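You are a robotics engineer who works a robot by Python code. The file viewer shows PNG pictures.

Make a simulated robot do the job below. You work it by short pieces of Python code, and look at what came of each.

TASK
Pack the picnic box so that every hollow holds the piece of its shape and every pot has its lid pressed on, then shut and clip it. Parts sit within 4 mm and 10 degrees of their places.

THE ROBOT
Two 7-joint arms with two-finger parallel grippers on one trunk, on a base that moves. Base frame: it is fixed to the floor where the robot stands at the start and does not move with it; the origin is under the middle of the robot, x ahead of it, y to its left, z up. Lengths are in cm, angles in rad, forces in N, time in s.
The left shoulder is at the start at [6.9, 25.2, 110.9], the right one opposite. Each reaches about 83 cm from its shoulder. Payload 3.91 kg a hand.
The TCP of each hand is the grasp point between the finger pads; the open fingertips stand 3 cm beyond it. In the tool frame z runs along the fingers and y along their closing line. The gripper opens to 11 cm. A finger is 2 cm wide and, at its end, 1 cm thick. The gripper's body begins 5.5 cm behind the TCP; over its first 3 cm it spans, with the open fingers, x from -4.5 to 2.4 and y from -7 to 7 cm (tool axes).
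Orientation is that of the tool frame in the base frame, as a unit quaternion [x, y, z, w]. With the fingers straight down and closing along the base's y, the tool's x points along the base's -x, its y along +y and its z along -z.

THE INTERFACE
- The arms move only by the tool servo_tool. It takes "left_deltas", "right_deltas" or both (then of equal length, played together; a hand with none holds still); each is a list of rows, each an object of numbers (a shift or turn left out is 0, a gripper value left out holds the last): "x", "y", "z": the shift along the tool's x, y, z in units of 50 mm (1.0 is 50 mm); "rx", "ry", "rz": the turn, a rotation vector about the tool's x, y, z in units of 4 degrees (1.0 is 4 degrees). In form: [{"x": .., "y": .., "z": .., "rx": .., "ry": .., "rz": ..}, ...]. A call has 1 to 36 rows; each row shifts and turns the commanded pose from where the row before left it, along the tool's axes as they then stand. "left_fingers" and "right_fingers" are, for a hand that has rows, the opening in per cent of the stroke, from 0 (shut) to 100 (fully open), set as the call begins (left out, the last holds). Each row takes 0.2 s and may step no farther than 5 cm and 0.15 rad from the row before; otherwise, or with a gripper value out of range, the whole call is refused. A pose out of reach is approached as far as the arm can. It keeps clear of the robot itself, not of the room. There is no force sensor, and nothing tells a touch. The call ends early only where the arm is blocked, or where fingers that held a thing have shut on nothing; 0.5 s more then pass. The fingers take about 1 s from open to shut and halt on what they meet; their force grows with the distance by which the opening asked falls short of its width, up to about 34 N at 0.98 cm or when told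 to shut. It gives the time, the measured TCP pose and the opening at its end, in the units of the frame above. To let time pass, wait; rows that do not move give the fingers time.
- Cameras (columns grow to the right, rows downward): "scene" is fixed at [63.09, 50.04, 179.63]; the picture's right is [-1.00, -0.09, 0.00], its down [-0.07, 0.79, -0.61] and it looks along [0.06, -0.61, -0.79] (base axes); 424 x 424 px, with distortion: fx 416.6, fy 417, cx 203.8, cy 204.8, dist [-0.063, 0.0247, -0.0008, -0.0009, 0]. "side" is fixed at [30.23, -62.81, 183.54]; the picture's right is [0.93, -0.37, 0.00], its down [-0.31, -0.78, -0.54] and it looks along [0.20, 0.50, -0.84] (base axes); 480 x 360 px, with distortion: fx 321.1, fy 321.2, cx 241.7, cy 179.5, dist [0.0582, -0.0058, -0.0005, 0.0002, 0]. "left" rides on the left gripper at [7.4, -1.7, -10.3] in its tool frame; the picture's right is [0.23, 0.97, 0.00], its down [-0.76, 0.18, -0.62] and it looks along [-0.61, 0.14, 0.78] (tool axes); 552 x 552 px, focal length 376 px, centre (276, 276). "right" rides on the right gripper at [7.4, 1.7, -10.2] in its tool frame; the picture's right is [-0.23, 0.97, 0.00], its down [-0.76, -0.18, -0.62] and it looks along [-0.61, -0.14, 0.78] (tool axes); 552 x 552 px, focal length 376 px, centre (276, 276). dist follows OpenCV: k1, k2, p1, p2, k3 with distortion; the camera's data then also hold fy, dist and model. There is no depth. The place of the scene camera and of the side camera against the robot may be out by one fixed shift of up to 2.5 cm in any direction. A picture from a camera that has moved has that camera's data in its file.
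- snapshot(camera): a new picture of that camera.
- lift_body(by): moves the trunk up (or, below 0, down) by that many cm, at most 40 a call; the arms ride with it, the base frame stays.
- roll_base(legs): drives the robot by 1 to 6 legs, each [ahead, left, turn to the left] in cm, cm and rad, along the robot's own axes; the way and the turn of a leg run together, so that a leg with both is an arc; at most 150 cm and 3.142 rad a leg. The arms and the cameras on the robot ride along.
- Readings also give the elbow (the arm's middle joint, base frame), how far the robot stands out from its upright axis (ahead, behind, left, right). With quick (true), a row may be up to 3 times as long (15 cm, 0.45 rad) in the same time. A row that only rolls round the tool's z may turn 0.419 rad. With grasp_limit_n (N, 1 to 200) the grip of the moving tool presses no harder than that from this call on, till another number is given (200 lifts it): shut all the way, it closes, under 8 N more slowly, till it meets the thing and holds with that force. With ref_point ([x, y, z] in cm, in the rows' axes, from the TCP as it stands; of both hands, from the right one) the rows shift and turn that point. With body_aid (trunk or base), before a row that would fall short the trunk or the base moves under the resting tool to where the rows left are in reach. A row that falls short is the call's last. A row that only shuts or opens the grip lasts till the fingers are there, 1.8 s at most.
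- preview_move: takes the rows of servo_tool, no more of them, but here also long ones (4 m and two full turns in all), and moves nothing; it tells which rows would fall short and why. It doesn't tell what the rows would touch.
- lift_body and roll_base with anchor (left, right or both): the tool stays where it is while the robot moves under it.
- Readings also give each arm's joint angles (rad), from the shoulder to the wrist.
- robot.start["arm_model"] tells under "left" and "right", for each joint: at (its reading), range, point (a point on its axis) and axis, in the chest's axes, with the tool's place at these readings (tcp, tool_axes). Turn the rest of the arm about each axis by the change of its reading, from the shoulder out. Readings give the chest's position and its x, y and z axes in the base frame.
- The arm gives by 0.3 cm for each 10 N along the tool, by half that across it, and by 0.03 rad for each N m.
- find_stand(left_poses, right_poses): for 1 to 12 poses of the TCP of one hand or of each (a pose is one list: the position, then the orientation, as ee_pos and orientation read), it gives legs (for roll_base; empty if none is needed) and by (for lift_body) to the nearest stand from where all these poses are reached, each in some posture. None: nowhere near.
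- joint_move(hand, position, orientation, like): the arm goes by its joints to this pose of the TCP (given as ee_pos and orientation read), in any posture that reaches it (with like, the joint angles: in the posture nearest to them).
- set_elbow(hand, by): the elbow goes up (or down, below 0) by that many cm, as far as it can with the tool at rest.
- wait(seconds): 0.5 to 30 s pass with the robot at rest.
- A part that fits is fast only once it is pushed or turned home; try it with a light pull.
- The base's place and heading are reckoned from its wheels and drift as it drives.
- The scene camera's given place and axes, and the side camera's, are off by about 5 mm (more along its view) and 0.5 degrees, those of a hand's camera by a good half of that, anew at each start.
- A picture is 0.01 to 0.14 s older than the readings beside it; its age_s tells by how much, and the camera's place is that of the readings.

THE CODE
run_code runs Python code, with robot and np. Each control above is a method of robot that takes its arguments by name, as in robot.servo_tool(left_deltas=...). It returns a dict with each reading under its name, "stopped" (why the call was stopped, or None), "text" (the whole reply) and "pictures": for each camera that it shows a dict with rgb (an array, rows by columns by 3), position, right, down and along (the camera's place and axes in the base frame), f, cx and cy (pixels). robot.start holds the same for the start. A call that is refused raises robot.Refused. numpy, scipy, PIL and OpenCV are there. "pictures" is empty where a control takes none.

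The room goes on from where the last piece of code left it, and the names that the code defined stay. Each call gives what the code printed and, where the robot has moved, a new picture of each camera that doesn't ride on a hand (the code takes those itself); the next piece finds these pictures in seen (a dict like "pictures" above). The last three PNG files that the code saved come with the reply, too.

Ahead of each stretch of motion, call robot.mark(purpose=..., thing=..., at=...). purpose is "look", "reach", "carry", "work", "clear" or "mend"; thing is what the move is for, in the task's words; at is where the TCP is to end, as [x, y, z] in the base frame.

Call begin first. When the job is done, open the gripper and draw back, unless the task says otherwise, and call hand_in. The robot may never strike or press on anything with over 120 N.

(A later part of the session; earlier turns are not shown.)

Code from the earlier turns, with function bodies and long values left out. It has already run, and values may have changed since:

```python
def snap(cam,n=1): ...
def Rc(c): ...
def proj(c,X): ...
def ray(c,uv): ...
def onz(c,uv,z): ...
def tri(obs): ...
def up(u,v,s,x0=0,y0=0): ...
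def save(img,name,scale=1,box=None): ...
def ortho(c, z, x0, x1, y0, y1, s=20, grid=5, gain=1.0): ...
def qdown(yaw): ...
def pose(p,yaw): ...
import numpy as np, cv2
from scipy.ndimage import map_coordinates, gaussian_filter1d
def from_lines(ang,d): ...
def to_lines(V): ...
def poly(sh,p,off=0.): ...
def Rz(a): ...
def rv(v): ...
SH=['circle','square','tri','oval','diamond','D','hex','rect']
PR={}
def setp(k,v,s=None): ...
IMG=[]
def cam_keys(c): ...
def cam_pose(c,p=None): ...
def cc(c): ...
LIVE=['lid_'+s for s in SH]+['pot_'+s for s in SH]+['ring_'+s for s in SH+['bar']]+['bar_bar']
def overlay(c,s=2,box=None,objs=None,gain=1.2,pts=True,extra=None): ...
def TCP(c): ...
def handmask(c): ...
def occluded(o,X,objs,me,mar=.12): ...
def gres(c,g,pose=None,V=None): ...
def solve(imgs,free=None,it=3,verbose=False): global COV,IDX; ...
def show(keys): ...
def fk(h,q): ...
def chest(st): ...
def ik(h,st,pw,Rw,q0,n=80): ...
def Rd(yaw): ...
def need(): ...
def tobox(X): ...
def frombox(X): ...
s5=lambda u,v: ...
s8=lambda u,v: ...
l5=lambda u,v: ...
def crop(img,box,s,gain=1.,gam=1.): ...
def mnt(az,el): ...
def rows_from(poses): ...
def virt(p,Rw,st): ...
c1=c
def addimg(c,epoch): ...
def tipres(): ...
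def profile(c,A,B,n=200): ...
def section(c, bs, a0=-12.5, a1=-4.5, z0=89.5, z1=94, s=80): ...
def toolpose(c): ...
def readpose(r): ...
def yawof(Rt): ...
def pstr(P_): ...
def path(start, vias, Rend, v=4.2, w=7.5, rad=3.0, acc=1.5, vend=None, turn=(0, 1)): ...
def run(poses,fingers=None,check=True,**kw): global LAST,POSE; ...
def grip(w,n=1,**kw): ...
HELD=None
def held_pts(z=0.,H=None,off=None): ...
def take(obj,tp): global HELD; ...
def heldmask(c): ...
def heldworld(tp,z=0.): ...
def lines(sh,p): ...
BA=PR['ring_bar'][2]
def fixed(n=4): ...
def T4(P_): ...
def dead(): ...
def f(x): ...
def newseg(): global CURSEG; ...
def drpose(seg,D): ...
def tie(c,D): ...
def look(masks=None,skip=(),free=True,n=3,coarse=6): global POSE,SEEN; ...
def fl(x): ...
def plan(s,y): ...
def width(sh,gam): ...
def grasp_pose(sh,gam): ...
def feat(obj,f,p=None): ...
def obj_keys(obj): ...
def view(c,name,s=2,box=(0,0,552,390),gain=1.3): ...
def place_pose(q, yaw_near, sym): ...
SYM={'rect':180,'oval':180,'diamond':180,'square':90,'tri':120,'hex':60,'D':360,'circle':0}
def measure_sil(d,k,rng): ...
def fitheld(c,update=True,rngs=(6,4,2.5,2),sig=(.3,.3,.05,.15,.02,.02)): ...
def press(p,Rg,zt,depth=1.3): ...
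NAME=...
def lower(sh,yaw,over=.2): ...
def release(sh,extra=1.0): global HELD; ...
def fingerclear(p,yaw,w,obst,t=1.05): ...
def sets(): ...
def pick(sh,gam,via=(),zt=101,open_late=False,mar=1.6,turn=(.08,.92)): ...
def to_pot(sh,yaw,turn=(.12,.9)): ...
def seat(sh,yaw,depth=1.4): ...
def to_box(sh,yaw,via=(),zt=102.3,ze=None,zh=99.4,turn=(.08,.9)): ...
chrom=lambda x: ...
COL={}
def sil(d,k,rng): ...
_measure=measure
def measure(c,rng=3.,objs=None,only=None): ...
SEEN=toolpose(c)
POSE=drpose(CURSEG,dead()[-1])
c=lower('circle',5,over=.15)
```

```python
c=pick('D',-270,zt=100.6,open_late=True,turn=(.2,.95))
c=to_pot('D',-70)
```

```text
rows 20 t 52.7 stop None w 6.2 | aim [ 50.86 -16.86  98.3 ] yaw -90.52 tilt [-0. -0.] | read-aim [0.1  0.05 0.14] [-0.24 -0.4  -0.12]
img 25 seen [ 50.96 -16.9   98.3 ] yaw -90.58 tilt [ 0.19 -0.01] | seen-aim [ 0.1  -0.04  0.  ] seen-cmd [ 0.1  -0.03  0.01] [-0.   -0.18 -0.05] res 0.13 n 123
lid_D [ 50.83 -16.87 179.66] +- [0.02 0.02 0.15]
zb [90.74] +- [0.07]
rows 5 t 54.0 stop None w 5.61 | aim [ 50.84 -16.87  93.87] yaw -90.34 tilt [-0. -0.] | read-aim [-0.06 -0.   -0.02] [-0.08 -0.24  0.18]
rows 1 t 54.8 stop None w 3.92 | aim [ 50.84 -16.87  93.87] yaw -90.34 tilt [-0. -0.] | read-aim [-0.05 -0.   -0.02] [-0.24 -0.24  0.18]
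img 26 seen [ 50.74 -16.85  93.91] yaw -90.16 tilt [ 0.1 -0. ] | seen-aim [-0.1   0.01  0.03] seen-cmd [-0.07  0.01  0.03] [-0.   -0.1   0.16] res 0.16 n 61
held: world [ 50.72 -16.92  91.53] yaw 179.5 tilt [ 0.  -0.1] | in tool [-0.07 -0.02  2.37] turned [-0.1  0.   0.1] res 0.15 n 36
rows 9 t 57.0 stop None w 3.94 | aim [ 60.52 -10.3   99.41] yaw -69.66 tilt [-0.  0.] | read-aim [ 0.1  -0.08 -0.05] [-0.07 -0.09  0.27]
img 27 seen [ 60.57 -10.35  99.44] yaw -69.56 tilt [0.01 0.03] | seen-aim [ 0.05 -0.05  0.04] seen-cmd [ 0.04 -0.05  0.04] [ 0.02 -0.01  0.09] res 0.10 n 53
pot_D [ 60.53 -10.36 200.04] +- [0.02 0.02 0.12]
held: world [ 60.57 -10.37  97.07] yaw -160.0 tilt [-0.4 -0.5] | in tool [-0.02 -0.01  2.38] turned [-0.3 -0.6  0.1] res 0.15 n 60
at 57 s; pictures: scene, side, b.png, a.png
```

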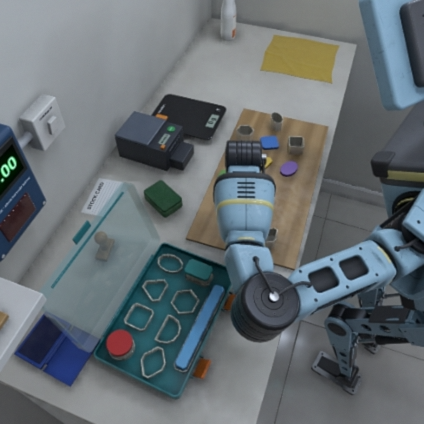

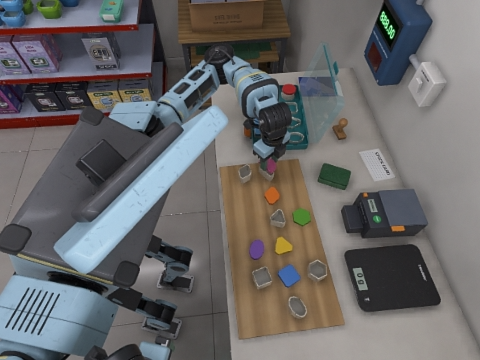

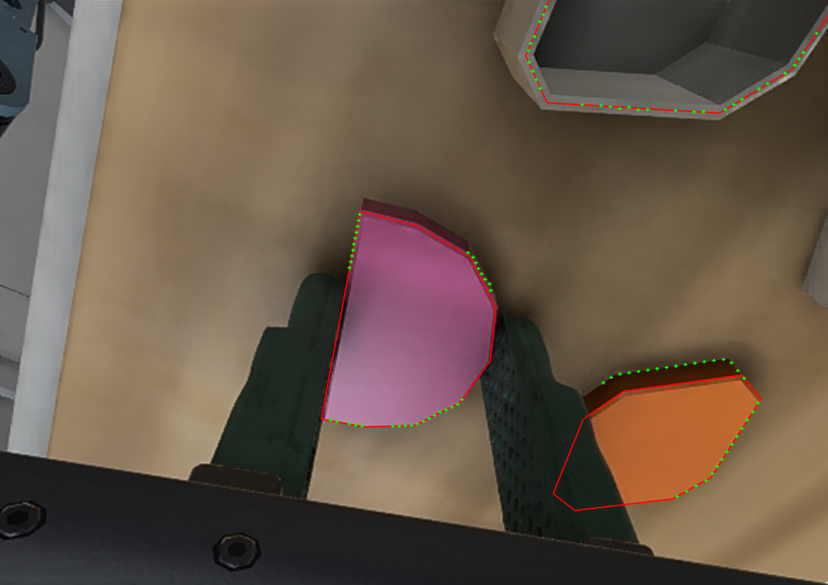

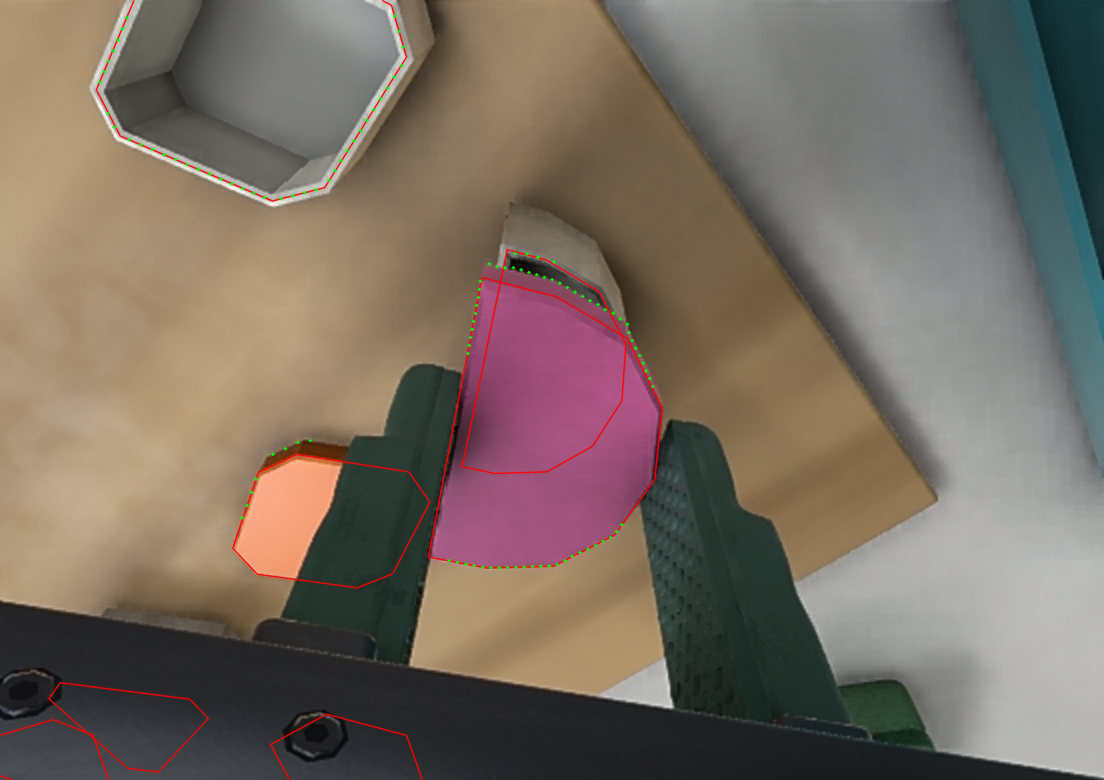

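```python
HELD['p'][0]=-.045
c=seat('D',-70)
```

```text
rows 7 t 58.5 stop None w 3.91 | aim [ 60.53 -10.31  95.8 ] yaw -69.65 tilt [0. 0.] | read-aim [-0.06  0.01  0.8 ] [-0.29 -0.22  0.18]
img 28 seen [ 60.51 -10.36  96.62] yaw -69.50 tilt [ 0.1  -0.14] | seen-aim [-0.02 -0.05  0.83] seen-cmd [-0.   -0.06  0.84] [-0.14 -0.1   0.15] res 0.10 n 52
held: world [ 60.52 -10.37  94.29] yaw -159.6 tilt [-0.2  0.2] | in tool [-0.    0.01  2.33] turned [ 0.3 -0.  -0.2] res 0.09 n 58
SUNK 0.55
rows 4 t 59.7 stop None w 3.88 | aim [ 60.51 -10.3   98.3 ] yaw -69.65 tilt [-0. -0.] | read-aim [-0.02 -0.01 -0.11] [-0.16 -0.03  0.18]
img 29 seen [ 60.5  -10.34  98.27] yaw -69.57 tilt [-0.   -0.03] | seen-aim [-0.01 -0.04 -0.03] seen-cmd [-0.01 -0.04 -0.02] [-0.03  0.    0.07] res 0.08 n 47
held: world [ 60.5  -10.36  95.92] yaw -159.9 tilt [0.1 0.2] | in tool [-0.02 -0.    2.36] turned [0.1 0.1 0. ] res 0.12 n 58
at 60 s; pictures: scene, side, b.png, a.png
```

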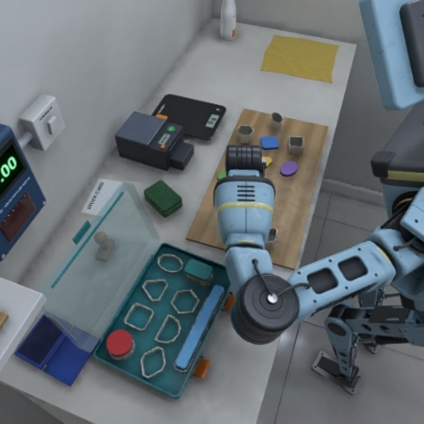

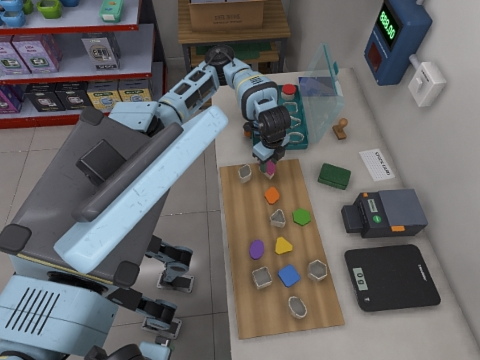

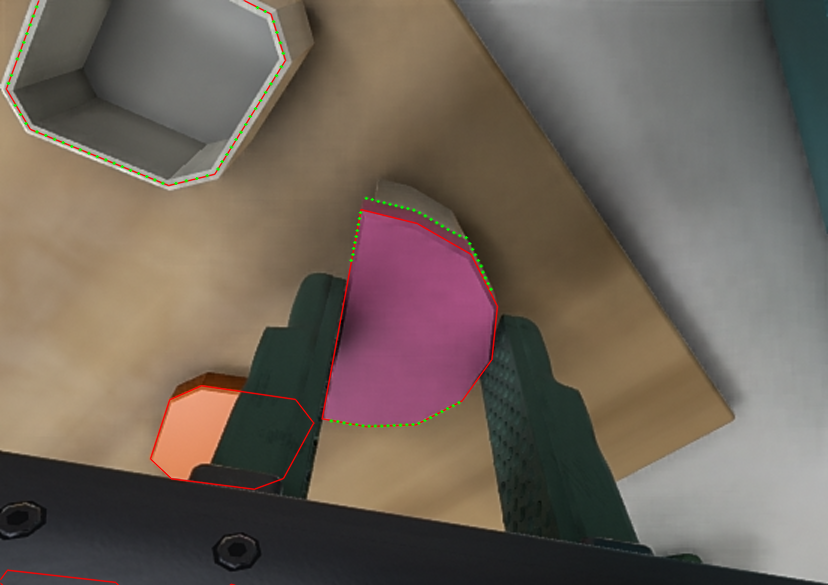

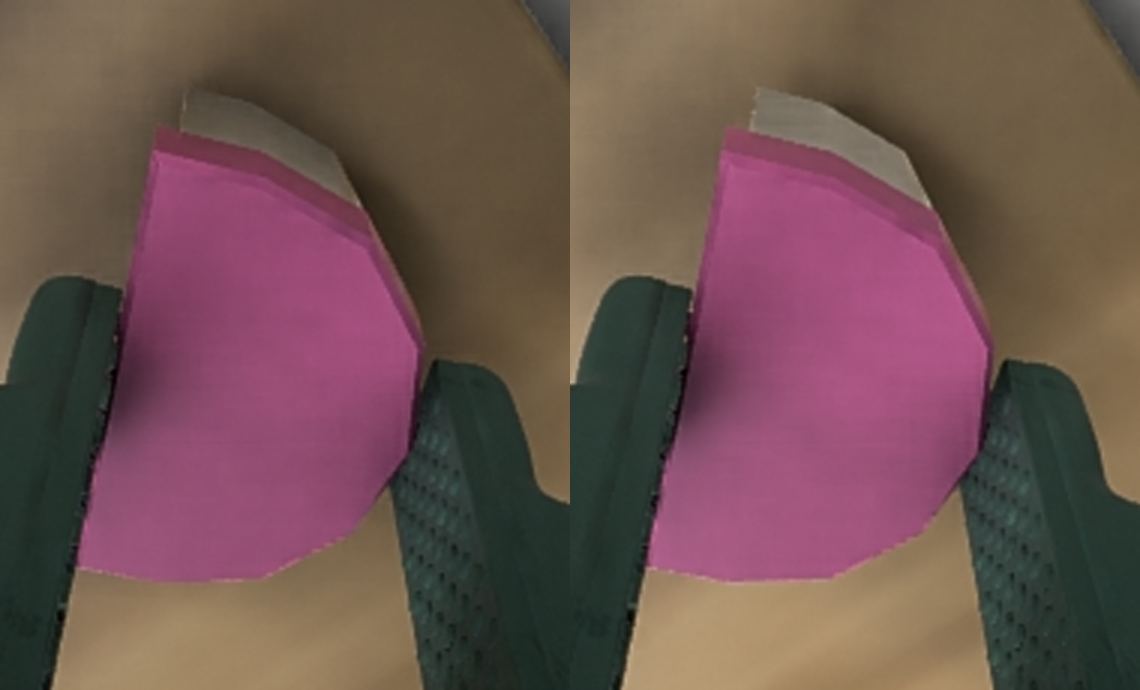

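```python
def stow(sh,yaw,**kw):
    c=to_box(sh,yaw,**kw); view(c,'b.png',1.5)
    q=PR['held_'+sh]; e=q[:2]-PR['ring_'+sh][:2]; print('off hollow',e.round(2))
    assert c['rms']<.35 and np.abs(e).max()<.3 and np.abs(np.degrees(q[4:])).max()<2.5
    c=lower(sh,yaw,over=.15); view(c,'a.png',1.5)
    assert PR['zr'][0]-(SEEN[0][2]-HELD['below'])>.75 and abs(PR['held_'+sh][3]-PR['zr'][0]-2.72)<.2
    release(sh)
stow('D',70,turn=(.05,.9))
plan('oval',(52,105,-20)); plan('square',(100,90,70)); plan('tri',(55,23,70))
```

```text
rows 23 t 64.7 stop None w 3.88 | aim [73.84 16.49 99.4 ] yaw 70.45 tilt [-0. -0.] | read-aim [-0.03  0.02 -0.07] [-0.   -0.   -0.14]
img 30 seen [73.85 16.52 99.42] yaw 70.29 tilt [ 0.   -0.05] | seen-aim [0.   0.03 0.02] seen-cmd [0.   0.02 0.02] [-0.06 -0.   -0.15] res 0.09 n 148
ring_D [ 73.85  16.51 -19.93] +- [0.02 0.02 0.11]
zr [92.09] +- [0.07]
zb [90.73] +- [0.06]
held: world [73.86 16.47 97.17] yaw -19.4 tilt [-0.4  0.2] | in tool [ 0.03 -0.03  2.26] turned [-0.2  0.3 -0.7] res 0.16 n 60
off hollow [ 0.01 -0.03]
rows 5 t 65.8 stop None w 3.88 | aim [73.84 16.49 96.96] yaw 70.45 tilt [0. 0.] | read-aim [ 0.15 -0.11  0.14] [ 0.09  0.07 -0.14]
img 31 seen [73.9  16.42 97.03] yaw 70.25 tilt [-0.1  -0.09] | seen-aim [ 0.06 -0.07  0.07] seen-cmd [ 0.06 -0.07  0.08] [-0.09  0.1  -0.2 ] res 0.14 n 160
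held: world [73.9  16.42 94.69] yaw -19.7 tilt [ 0.2 -0.2] | in tool [-0.   -0.    2.34] turned [ 0.  -0.5 -0.4] res 0.10 n 59
pot bottom below rim 0.9818800690691063
rows 1 t 66.4 stop None w 4.91 | aim [73.83 16.49 96.95] yaw 70.45 tilt [-0.  0.] | read-aim [-0.   -0.02 -0.01] [ 0.25  0.04 -0.15]
oval (52, 105, -20) every row is in reach
square (100, 90, 70) every row is in reach
tri (55, 23, 70) every row is in reach
at 66 s; pictures: scene, side, b.png, a.png
```

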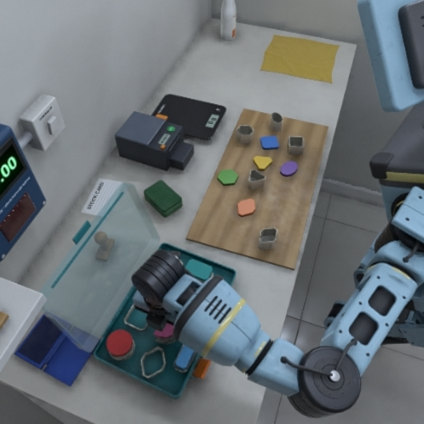

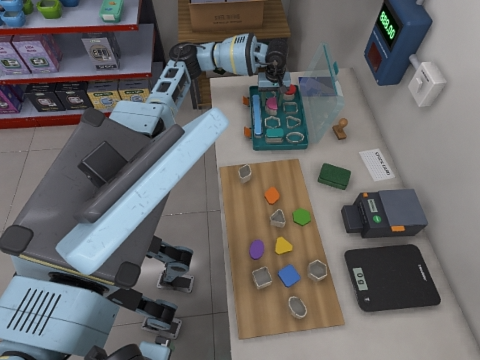

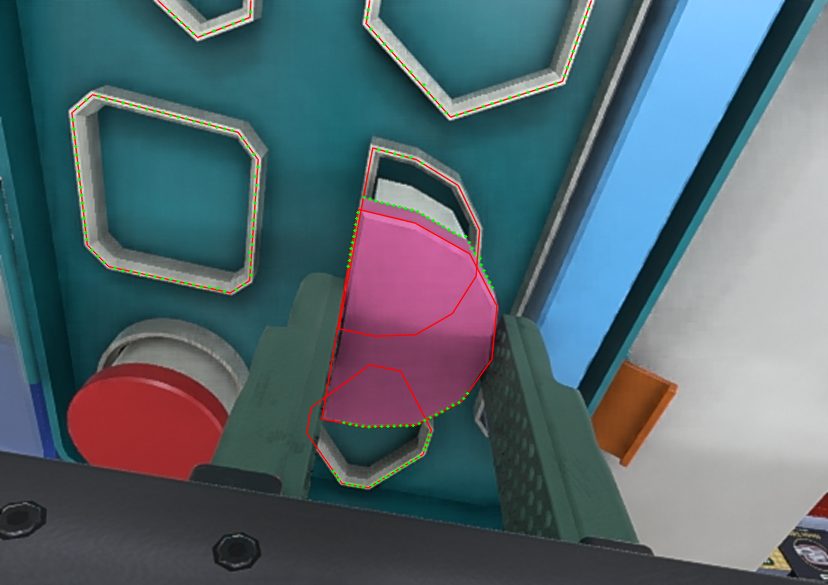

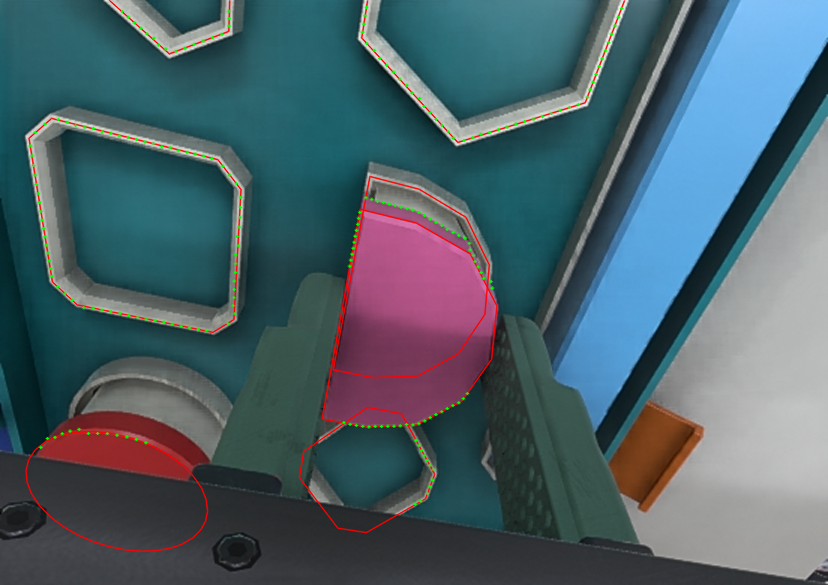

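```python
def measure(c,rng=3.,objs=None,only=None):
    _measure(c,rng,objs,only)
    if c['name']=='left' and not only:
        o=cam_pose(c)[0]
        near={g['obj'] for g in c['obs'] if g['obj'][:3] in('lid','set') and 'bar' not in g['obj'] and np.linalg.norm(feat(g['obj'],'top').mean(0)-o)<32}
        c['obs']=[g for g in c['obs'] if g['obj'] not in near]+[g for k in near for g in sil(c,k,max(rng,3))]
measure(IMG[31],2.5); measure(IMG[24],2.5)
def sets(): return ['set_bar','set_rect']
c=pick('oval',0)
c=to_pot('oval',105)
```

```text
rows 19 t 70.6 stop None w 5.93 | aim [ 46.43 -33.69  98.3 ] yaw 52.57 tilt [0. 0.] | read-aim [-0.04 -0.15  0.08] [-0.26 -0.25  0.25]
img 32 seen [ 46.39 -33.78  98.29] yaw 52.64 tilt [ 0.09 -0.08] | seen-aim [-0.04 -0.09 -0.01] seen-cmd [-0.04 -0.08 -0.01] [-0.07 -0.08  0.06] res 0.20 n 121
lid_oval [ 46.43 -33.69  52.48] +- [0.02 0.02 0.15]
zb [90.74] +- [0.06]
rows 5 t 71.9 stop None w 5.93 | aim [ 46.43 -33.69  93.87] yaw 52.48 tilt [0. 0.] | read-aim [0.1  0.09 0.09] [-0.26 -0.25  0.35]
rows 1 t 73.2 stop None w 4.22 | aim [ 46.43 -33.69  93.87] yaw 52.48 tilt [0. 0.] | read-aim [0.11 0.04 0.09] [-0.26 -0.25  0.35]
img 33 seen [ 46.5  -33.66  93.89] yaw 52.67 tilt [ 0.06 -0.13] | seen-aim [0.07 0.03 0.02] seen-cmd [0.05 0.01 0.01] [-0.12 -0.05  0.19] res 0.27 n 93
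held: world [ 46.41 -33.78  91.6 ] yaw 52.2 tilt [ 0.1 -0.1] | in tool [0.15 0.   2.29] turned [-0.  -0.1  0.3] res 0.16 n 64
rows 12 t 76.0 stop None w 4.22 | aim [ 49.6  -52.31  99.39] yaw 105.79 tilt [-0.  0.] | read-aim [ 0.1   0.09 -0.  ] [0.16 0.02 0.06]
img 34 seen [ 49.6  -52.26  99.42] yaw 105.71 tilt [0.   0.06] | seen-aim [0.   0.05 0.03] seen-cmd [0.01 0.05 0.03] [ 0.06 -0.01 -0.08] res 0.09 n 53
pot_oval [ 49.65 -52.5  105.53] +- [0.02 0.02 0.58]
held: world [ 49.66 -52.42  97.13] yaw 105.5 tilt [0.8 0.5] | in tool [ 0.17 -0.01  2.3 ] turned [-0.1 -0.6 -0.2] res 0.17 n 61
at 76 s; pictures: scene, side, b.png, a.png
```

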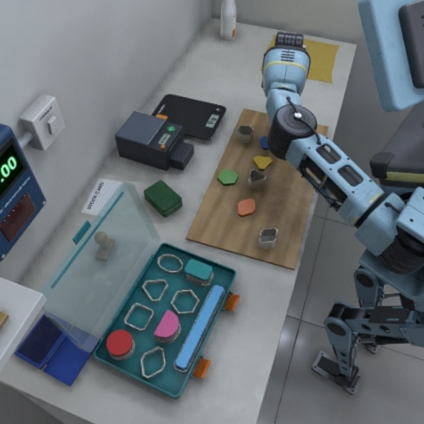

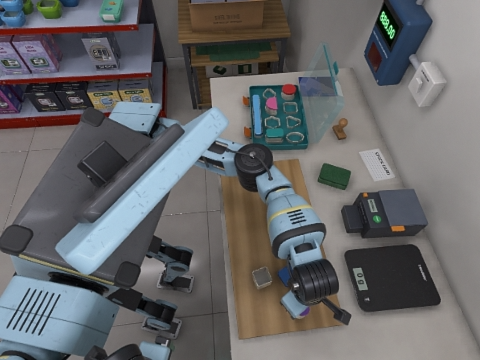

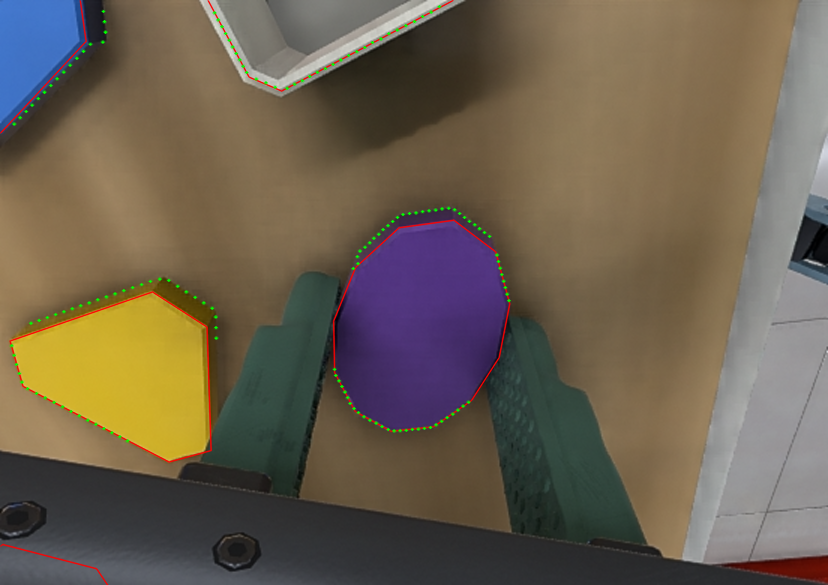

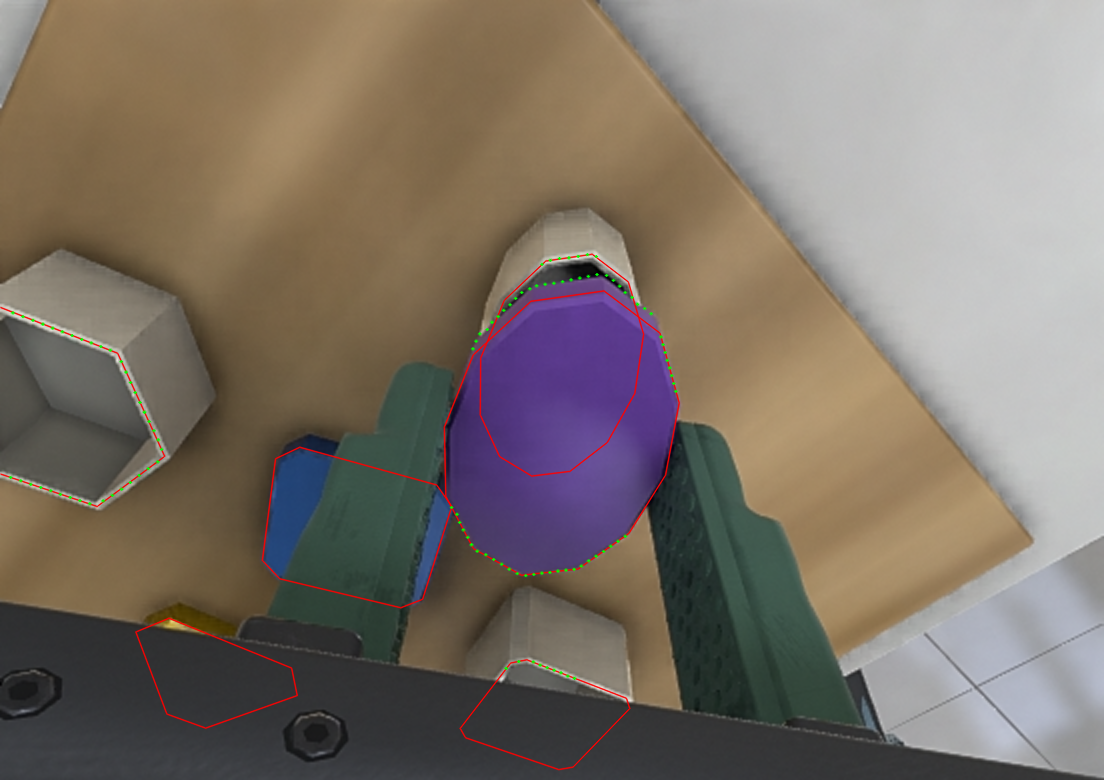

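```python
c=seat('oval',105)
```

```text
rows 7 t 77.7 stop None w 4.22 | aim [ 49.61 -52.36  95.79] yaw 106.04 tilt [0. 0.] | read-aim [-0.05  0.04  0.83] [-0.12 -0.34  0.22]
img 35 seen [ 49.6  -52.3   96.64] yaw 106.23 tilt [ 0.3  -0.26] | seen-aim [-0.01  0.05  0.85] seen-cmd [-0.01  0.07  0.86] [-0.26 -0.3   0.19] res 0.11 n 22
held: world [ 49.65 -52.45  94.32] yaw 105.5 tilt [ 0.4 -0.2] | in tool [0.14 0.   2.32] turned [ 0.2 -0.4  0.2] res 0.09 n 63
SUNK 0.53
rows 4 t 78.8 stop None w 4.22 | aim [ 49.61 -52.37  98.3 ] yaw 106.04 tilt [ 0. -0.] | read-aim [-0.   -0.03 -0.01] [ 0.18 -0.14  0.22]
img 36 seen [ 49.58 -52.33  98.28] yaw 106.13 tilt [ 0.01 -0.02] | seen-aim [-0.04  0.04 -0.02] seen-cmd [-0.04  0.04 -0.02] [-0.02 -0.01  0.09] res 0.13 n 30
held: world [ 49.61 -52.47  95.96] yaw 105.6 tilt [0.3 0.2] | in tool [0.14 0.   2.32] turned [-0.  -0.2  0.1] res 0.11 n 64
at 79 s; pictures: scene, side, b.png, a.png
```

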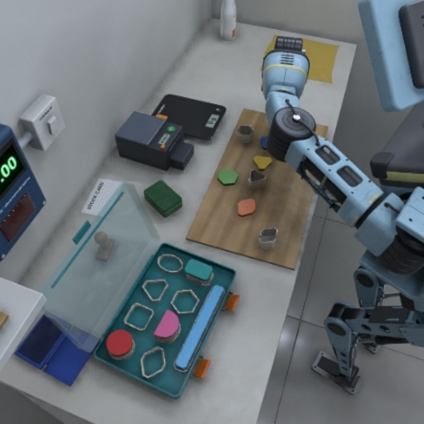

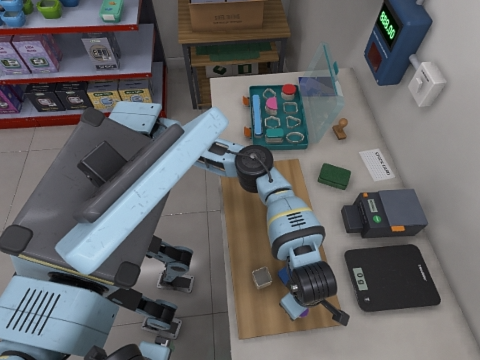

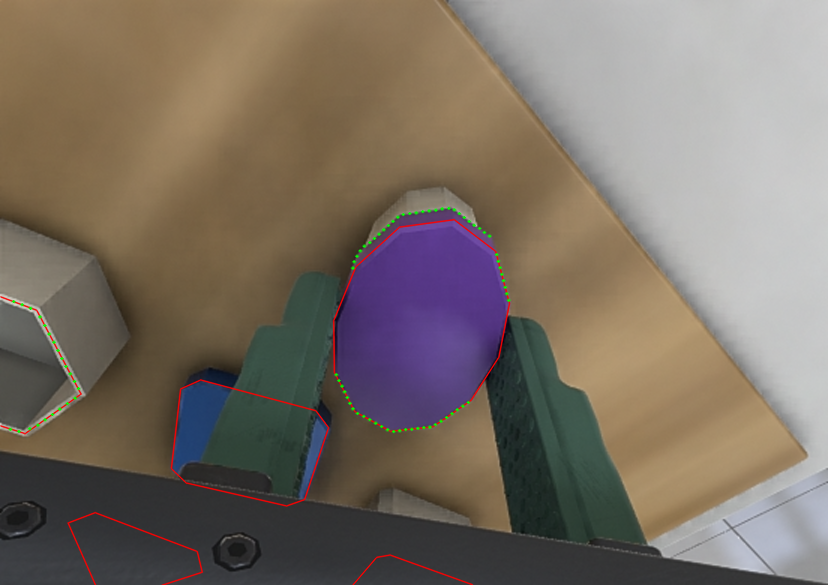

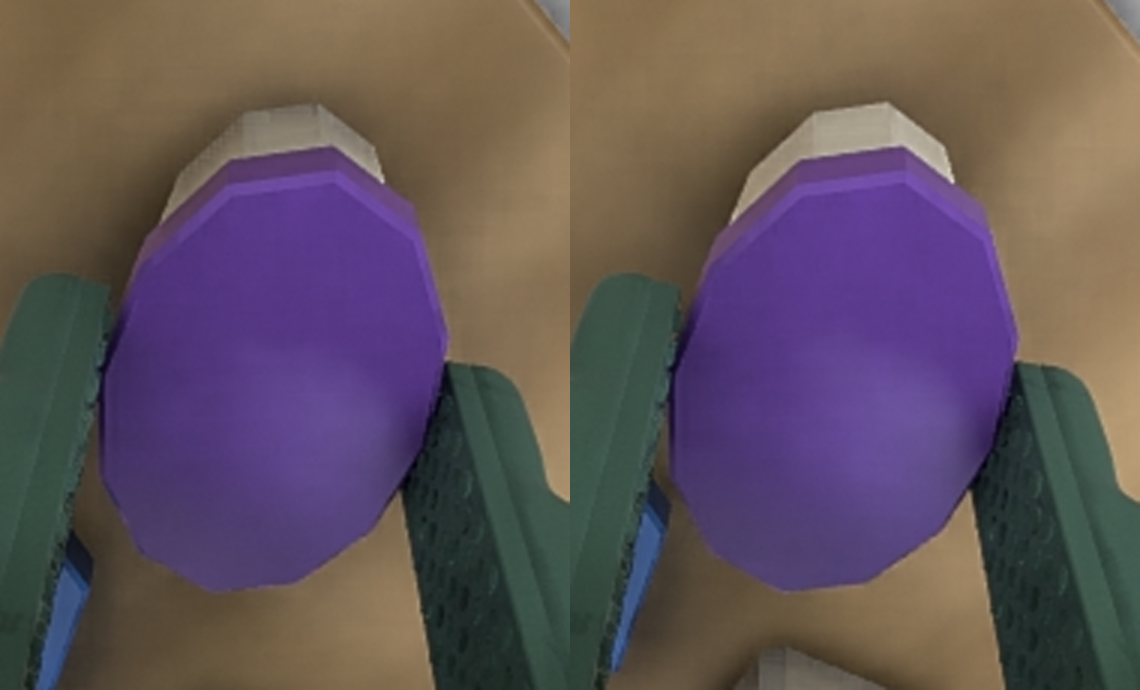

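```python
stow('oval',-20,turn=(.05,.88))
plan('square',(10,0,70))
```

```text
rows 24 t 84.1 stop None w 4.22 | aim [76.17 -0.06 99.4 ] yaw -19.34 tilt [ 0. -0.] | read-aim [ 0.04  0.03 -0.11] [0.02 0.11 0.11]
img 37 seen [76.17 -0.12 99.39] yaw -19.24 tilt [-0.08 -0.05] | seen-aim [-0.01 -0.06 -0.01] seen-cmd [-0.01 -0.06 -0.01] [-0.05  0.07  0.1 ] res 0.14 n 127
ring_oval [ 76.05  -0.   -19.64] +- [0.02 0.02 0.47]
zr [92.1] +- [0.06]
zb [90.73] +- [0.06]
held: world [76.04 -0.07 97.06] yaw -19.6 tilt [ 0.1 -0. ] | in tool [0.13 0.01 2.33] turned [-0.   0.4 -0.2] res 0.11 n 63
off hollow [-0.   -0.06]
rows 5 t 85.4 stop None w 4.22 | aim [76.17 -0.05 96.98] yaw -19.34 tilt [0. 0.] | read-aim [ 0.19 -0.01  0.01] [-0.09  0.13  0.11]
img 38 seen [76.24 -0.08 97.05] yaw -19.18 tilt [-0.09 -0.09] | seen-aim [ 0.07 -0.03  0.08] seen-cmd [ 0.07 -0.05  0.08] [-0.09  0.09  0.15] res 0.15 n 116
held: world [76.09 -0.05 94.8 ] yaw -19.7 tilt [0.6 0. ] | in tool [ 0.15 -0.01  2.25] turned [-0.5  0.5 -0.1] res 0.18 n 60
pot bottom below rim 0.9676945718680088
rows 1 t 85.9 stop None w 5.21 | aim [76.17 -0.03 96.98] yaw -19.34 tilt [-0. -0.] | read-aim [ 0.24 -0.12 -0.12] [-0.09  0.13  0.11]
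square (10, 0, 70) every row is in reach
at 86 s; pictures: scene, side, b.png, a.png
```

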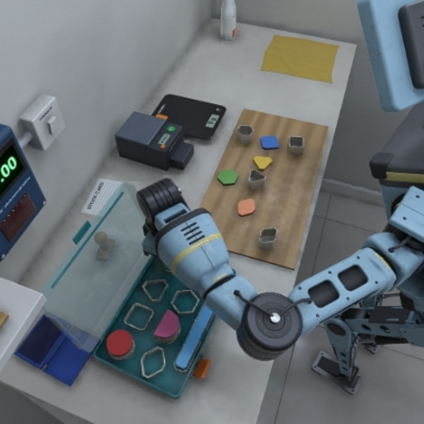

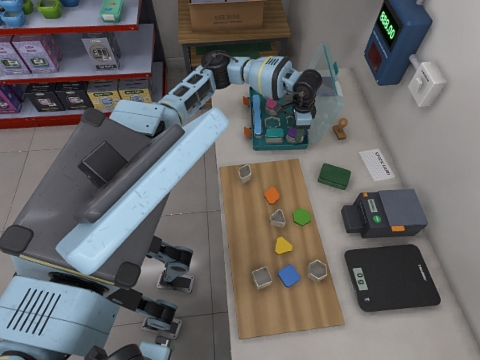

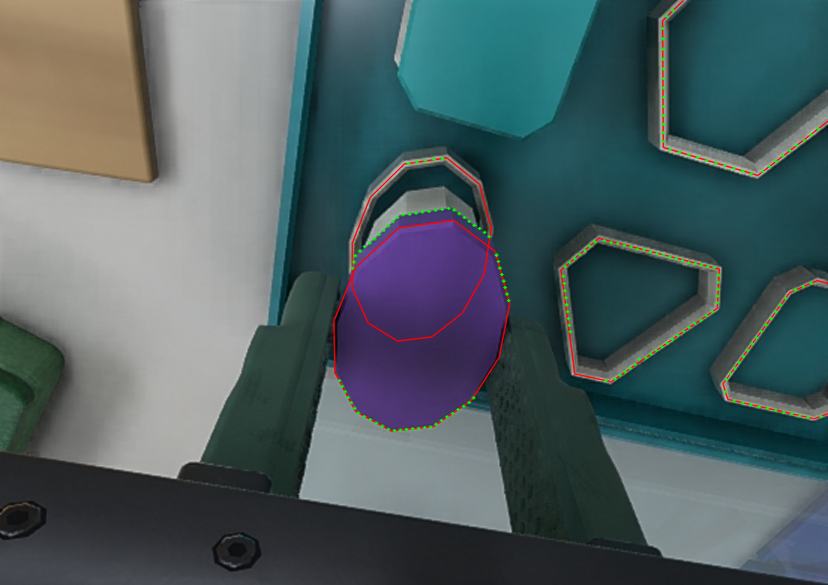

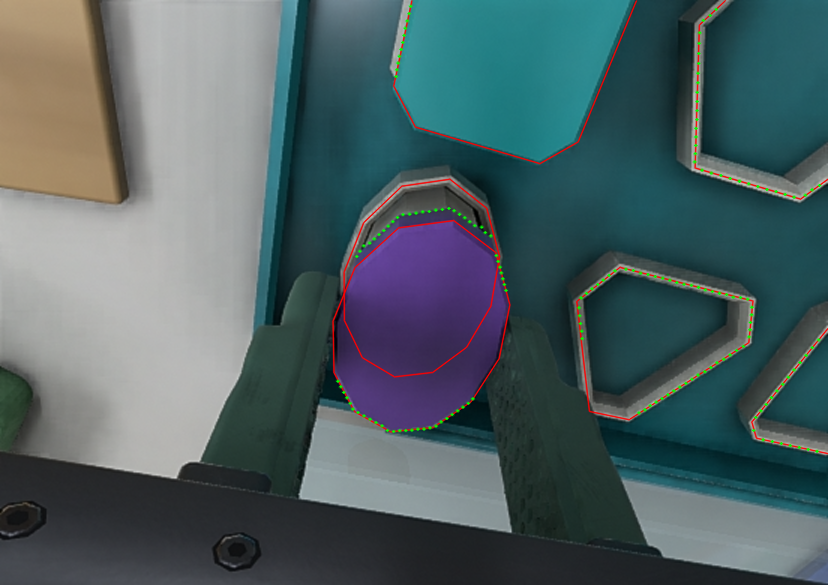

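```python
def room(sh,gam):
    p,Rg,w=grasp_pose(sh,gam); r=fingerclear(p,yawof(Rg),w+1.6,{o:feat(o,'top') for o in LIVE if o[:3] in('lid','pot') and o!='lid_'+sh}); print('room',yawof(Rg),r); assert r[0][0]>.7
room('square',0)
c=pick('square',0)
c=to_pot('square',0)
```

```text
room 10.693155623022005 [(2.11, 'lid_tri'), (3.4, 'pot_hex')]
rows 18 t 89.9 stop None w 6.62 | aim [ 51.85 -44.09  98.3 ] yaw 10.69 tilt [ 0. -0.] | read-aim [ 0.09 -0.07 -0.01] [-0.01  0.11 -0.14]
img 39 seen [ 51.79 -44.1   98.29] yaw 10.48 tilt [-0.2   0.02] | seen-aim [-0.05 -0.01 -0.01] seen-cmd [-0.06 -0.01 -0.01] [ 0.01  0.18 -0.21] res 0.18 n 167
lid_square [ 51.84 -44.06  10.02] +- [0.02 0.02 0.21]
zb [90.73] +- [0.06]
rows 5 t 91.2 stop None w 6.62 | aim [ 51.84 -44.06  93.86] yaw 10.02 tilt [0. 0.] | read-aim [ 0.06 -0.05 -0.  ] [-0.01  0.11  0.08]
rows 1 t 92.3 stop None w 4.9 | aim [ 51.84 -44.06  93.86] yaw 10.02 tilt [0. 0.] | read-aim [ 0.02 -0.05  0.01] [-0.01  0.11  0.08]
img 40 seen [ 51.89 -44.08  93.88] yaw 9.96 tilt [-0.13 -0.02] | seen-aim [ 0.05 -0.03  0.02] seen-cmd [ 0.03 -0.03  0.01] [-0.01  0.12 -0.06] res 0.11 n 71
held: world [ 51.88 -44.09  91.52] yaw 9.9 tilt [0. 0.] | in tool [ 0.01 -0.01  2.36] turned [-0.   0.   0.1] res 0.14 n 69
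rows 9 t 94.5 stop None w 4.9 | aim [ 44.31 -42.12  99.38] yaw -0.01 tilt [0. 0.] | read-aim [ 0.03 -0.05 -0.  ] [ 0.34 -0.    0.24]
img 41 seen [ 44.31 -42.12  99.37] yaw 0.02 tilt [0.01 0.15] | seen-aim [ 0.    0.   -0.01] seen-cmd [-0.    0.   -0.01] [ 0.14 -0.01  0.03] res 0.20 n 36
pot_square [ 44.3  -42.13  -0.06] +- [0.02 0.02 0.1 ]
held: world [ 44.28 -42.11  97.01] yaw -0.1 tilt [-0.2 -0.1] | in tool [ 0.03 -0.    2.36] turned [0.4 0.  0. ] res 0.12 n 68
at 95 s; pictures: scene, side, b.png, a.png
```

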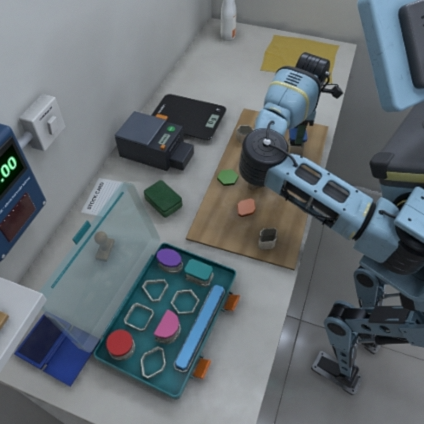

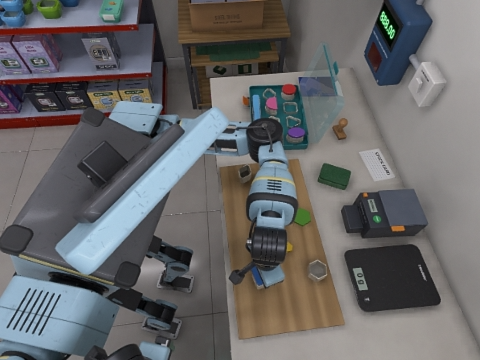

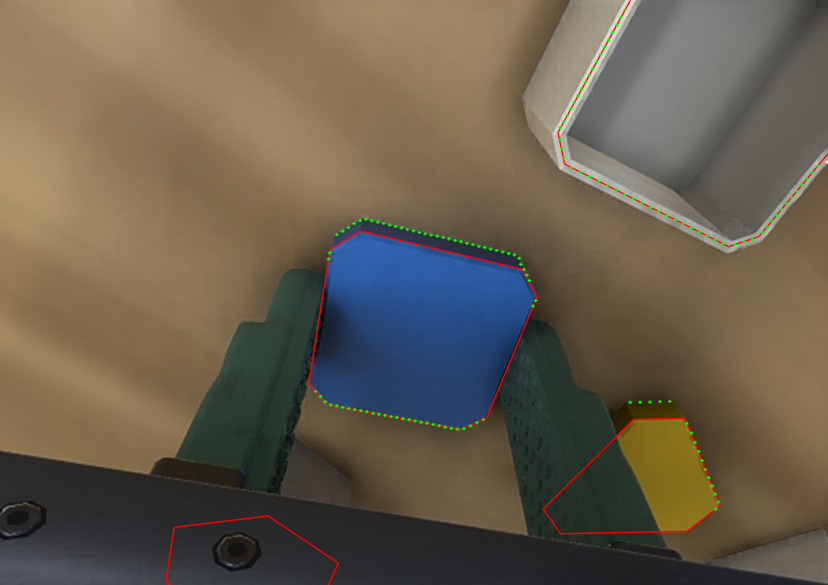

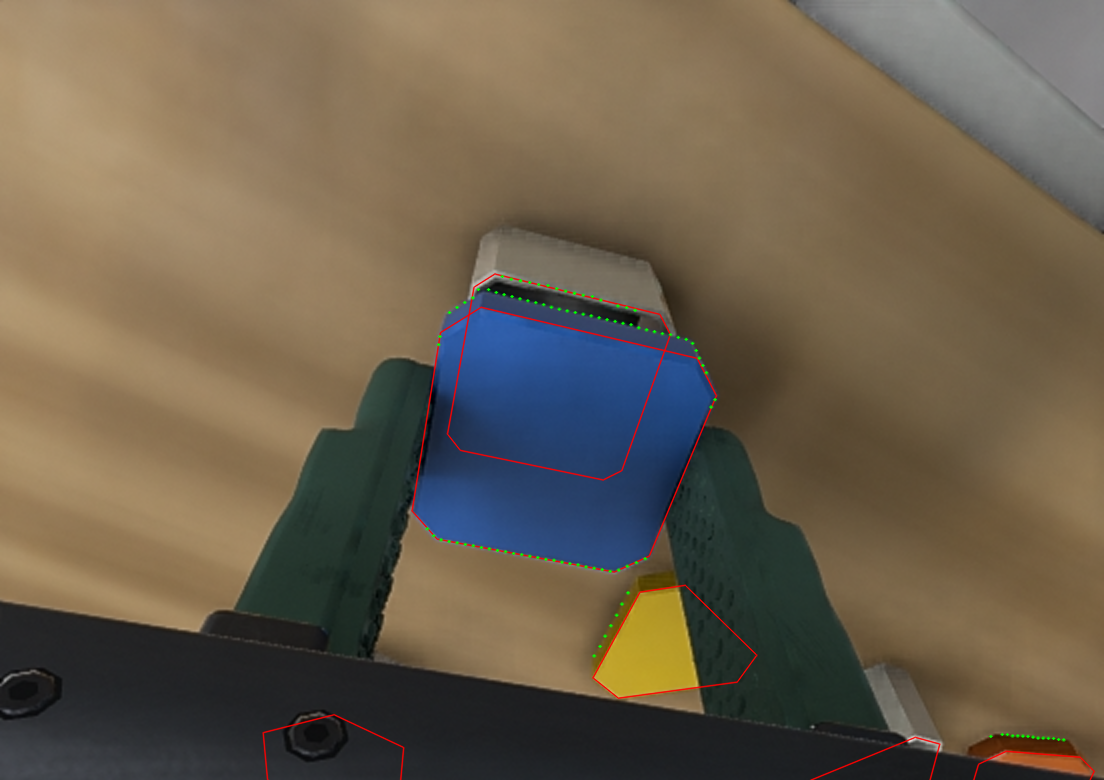

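```python
c=seat('square',0)
```

```text
rows 6 t 95.9 stop None w 4.9 | aim [ 44.31 -42.12  95.78] yaw -0.01 tilt [0. 0.] | read-aim [ 0.06 -0.02  0.81] [-0.23  0.    0.24]
img 42 seen [ 44.32 -42.12  96.68] yaw 0.13 tilt [-0.23 -0.15] | seen-aim [ 0.   -0.    0.91] seen-cmd [0.  0.  0.9] [-0.15  0.23  0.14] res 0.21 n 5
held: world [ 44.29 -42.14  94.33] yaw 0.1 tilt [-0.3  0.6] | in tool [ 0.02 -0.01  2.35] turned [0.1 0.4 0. ] res 0.10 n 68
SUNK 0.50
rows 4 t 97.0 stop None w 4.9 | aim [ 44.31 -42.12  98.3 ] yaw -0.01 tilt [ 0. -0.] | read-aim [ 0.08 -0.07 -0.18] [ 0.11 -0.11  0.12]
img 43 seen [ 44.32 -42.15  98.32] yaw 0.02 tilt [0.02 0.06] | seen-aim [ 0.   -0.02  0.02] seen-cmd [ 0.   -0.02  0.01] [ 0.06 -0.02  0.03] res 0.13 n 9
held: world [ 44.3  -42.15  95.97] yaw 0.0 tilt [-0.2  0.6] | in tool [ 0.02 -0.    2.35] turned [ 0.3  0.7 -0. ] res 0.08 n 68
at 97 s; pictures: scene, side, b.png, a.png
```

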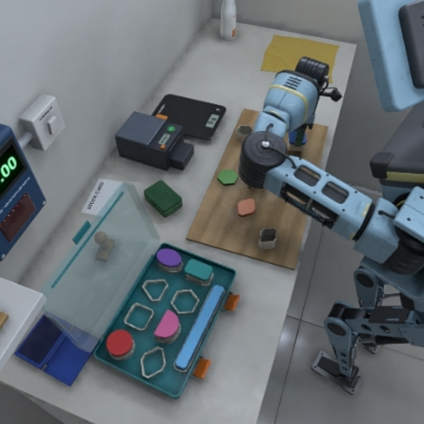

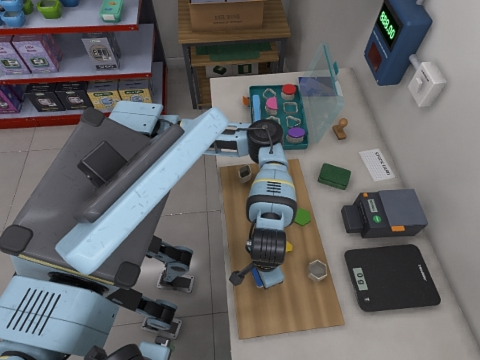

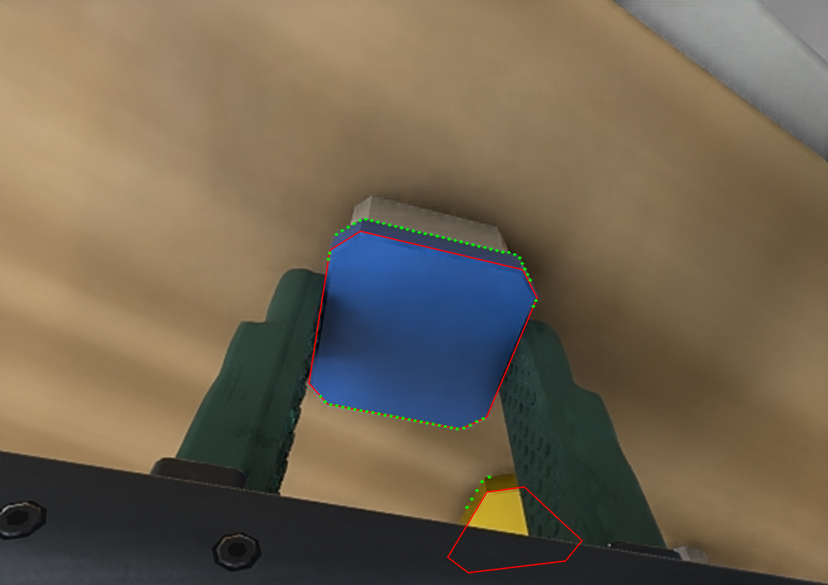

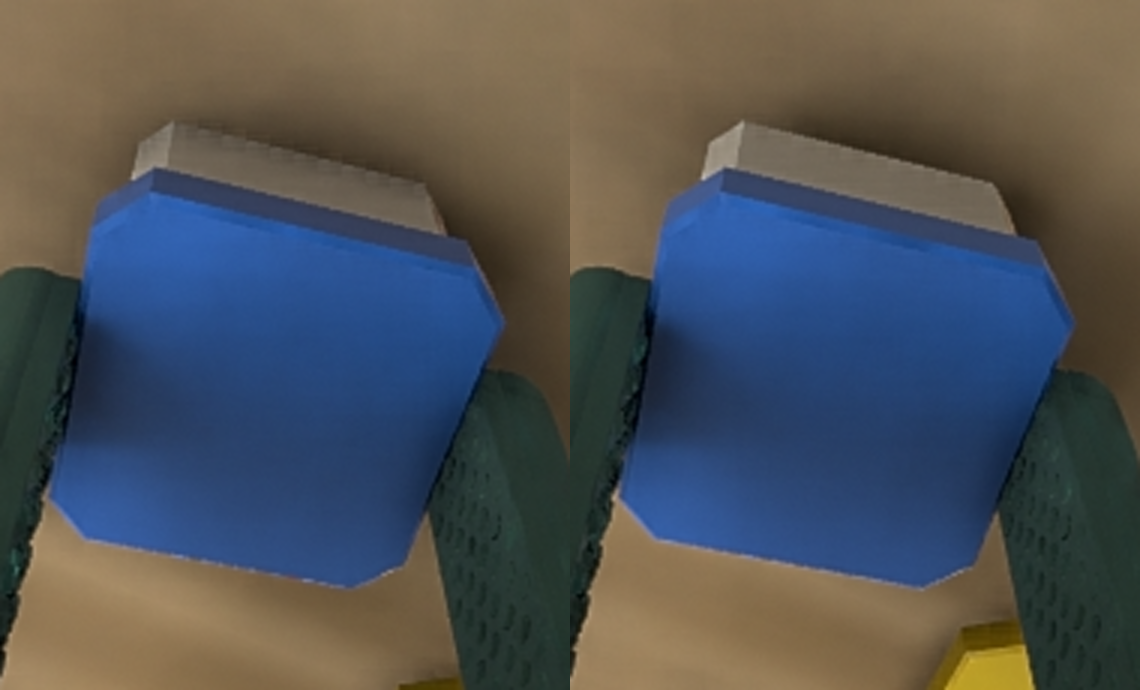

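```python
stow('square',70)
plan('tri',(55,23,70))
```

```text
rows 22 t 101.9 stop None w 4.9 | aim [81.06 13.93 99.4 ] yaw 70.10 tilt [ 0. -0.] | read-aim [-0.09 -0.03  0.1 ] [-0.03 -0.16  0.36]
img 44 seen [80.98 13.93 99.42] yaw 70.25 tilt [ 0.02 -0.09] | seen-aim [-0.08 -0.    0.02] seen-cmd [-0.07 -0.01  0.01] [-0.09 -0.02  0.14] res 0.11 n 120
ring_square [ 81.07  13.92 -19.87] +- [0.02 0.02 0.09]
zr [92.1] +- [0.06]
zb [90.73] +- [0.06]
held: world [80.97 13.89 97.12] yaw 70.6 tilt [-0.4 -0. ] | in tool [0.04 0.   2.29] turned [-0.2 -0.2 -0.4] res 0.16 n 68
off hollow [-0.1  -0.03]
rows 5 t 103.1 stop None w 4.9 | aim [81.07 13.94 97.03] yaw 70.10 tilt [0. 0.] | read-aim [-0.1   0.04  0.07] [-0.03 -0.16  0.36]
img 45 seen [80.99 14.02 97.05] yaw 70.39 tilt [ 0.   -0.23] | seen-aim [-0.08  0.08  0.02] seen-cmd [-0.1   0.07  0.02] [-0.23 -0.    0.28] res 0.14 n 132
held: world [80.98 13.98 94.73] yaw 70.2 tilt [-0.3 -0.4] | in tool [ 0.03 -0.    2.31] turned [ 0.1 -0.7  0.1] res 0.16 n 68
pot bottom below rim 1.0296423585986219
rows 1 t 103.7 stop None w 5.91 | aim [81.09 13.94 97.03] yaw 70.11 tilt [0. 0.] | read-aim [-0.13  0.04  0.06] [-0.03 -0.16  0.36]
tri (55, 23, 70) every row is in reach
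at 104 s; pictures: scene, side, b.png, a.png
```

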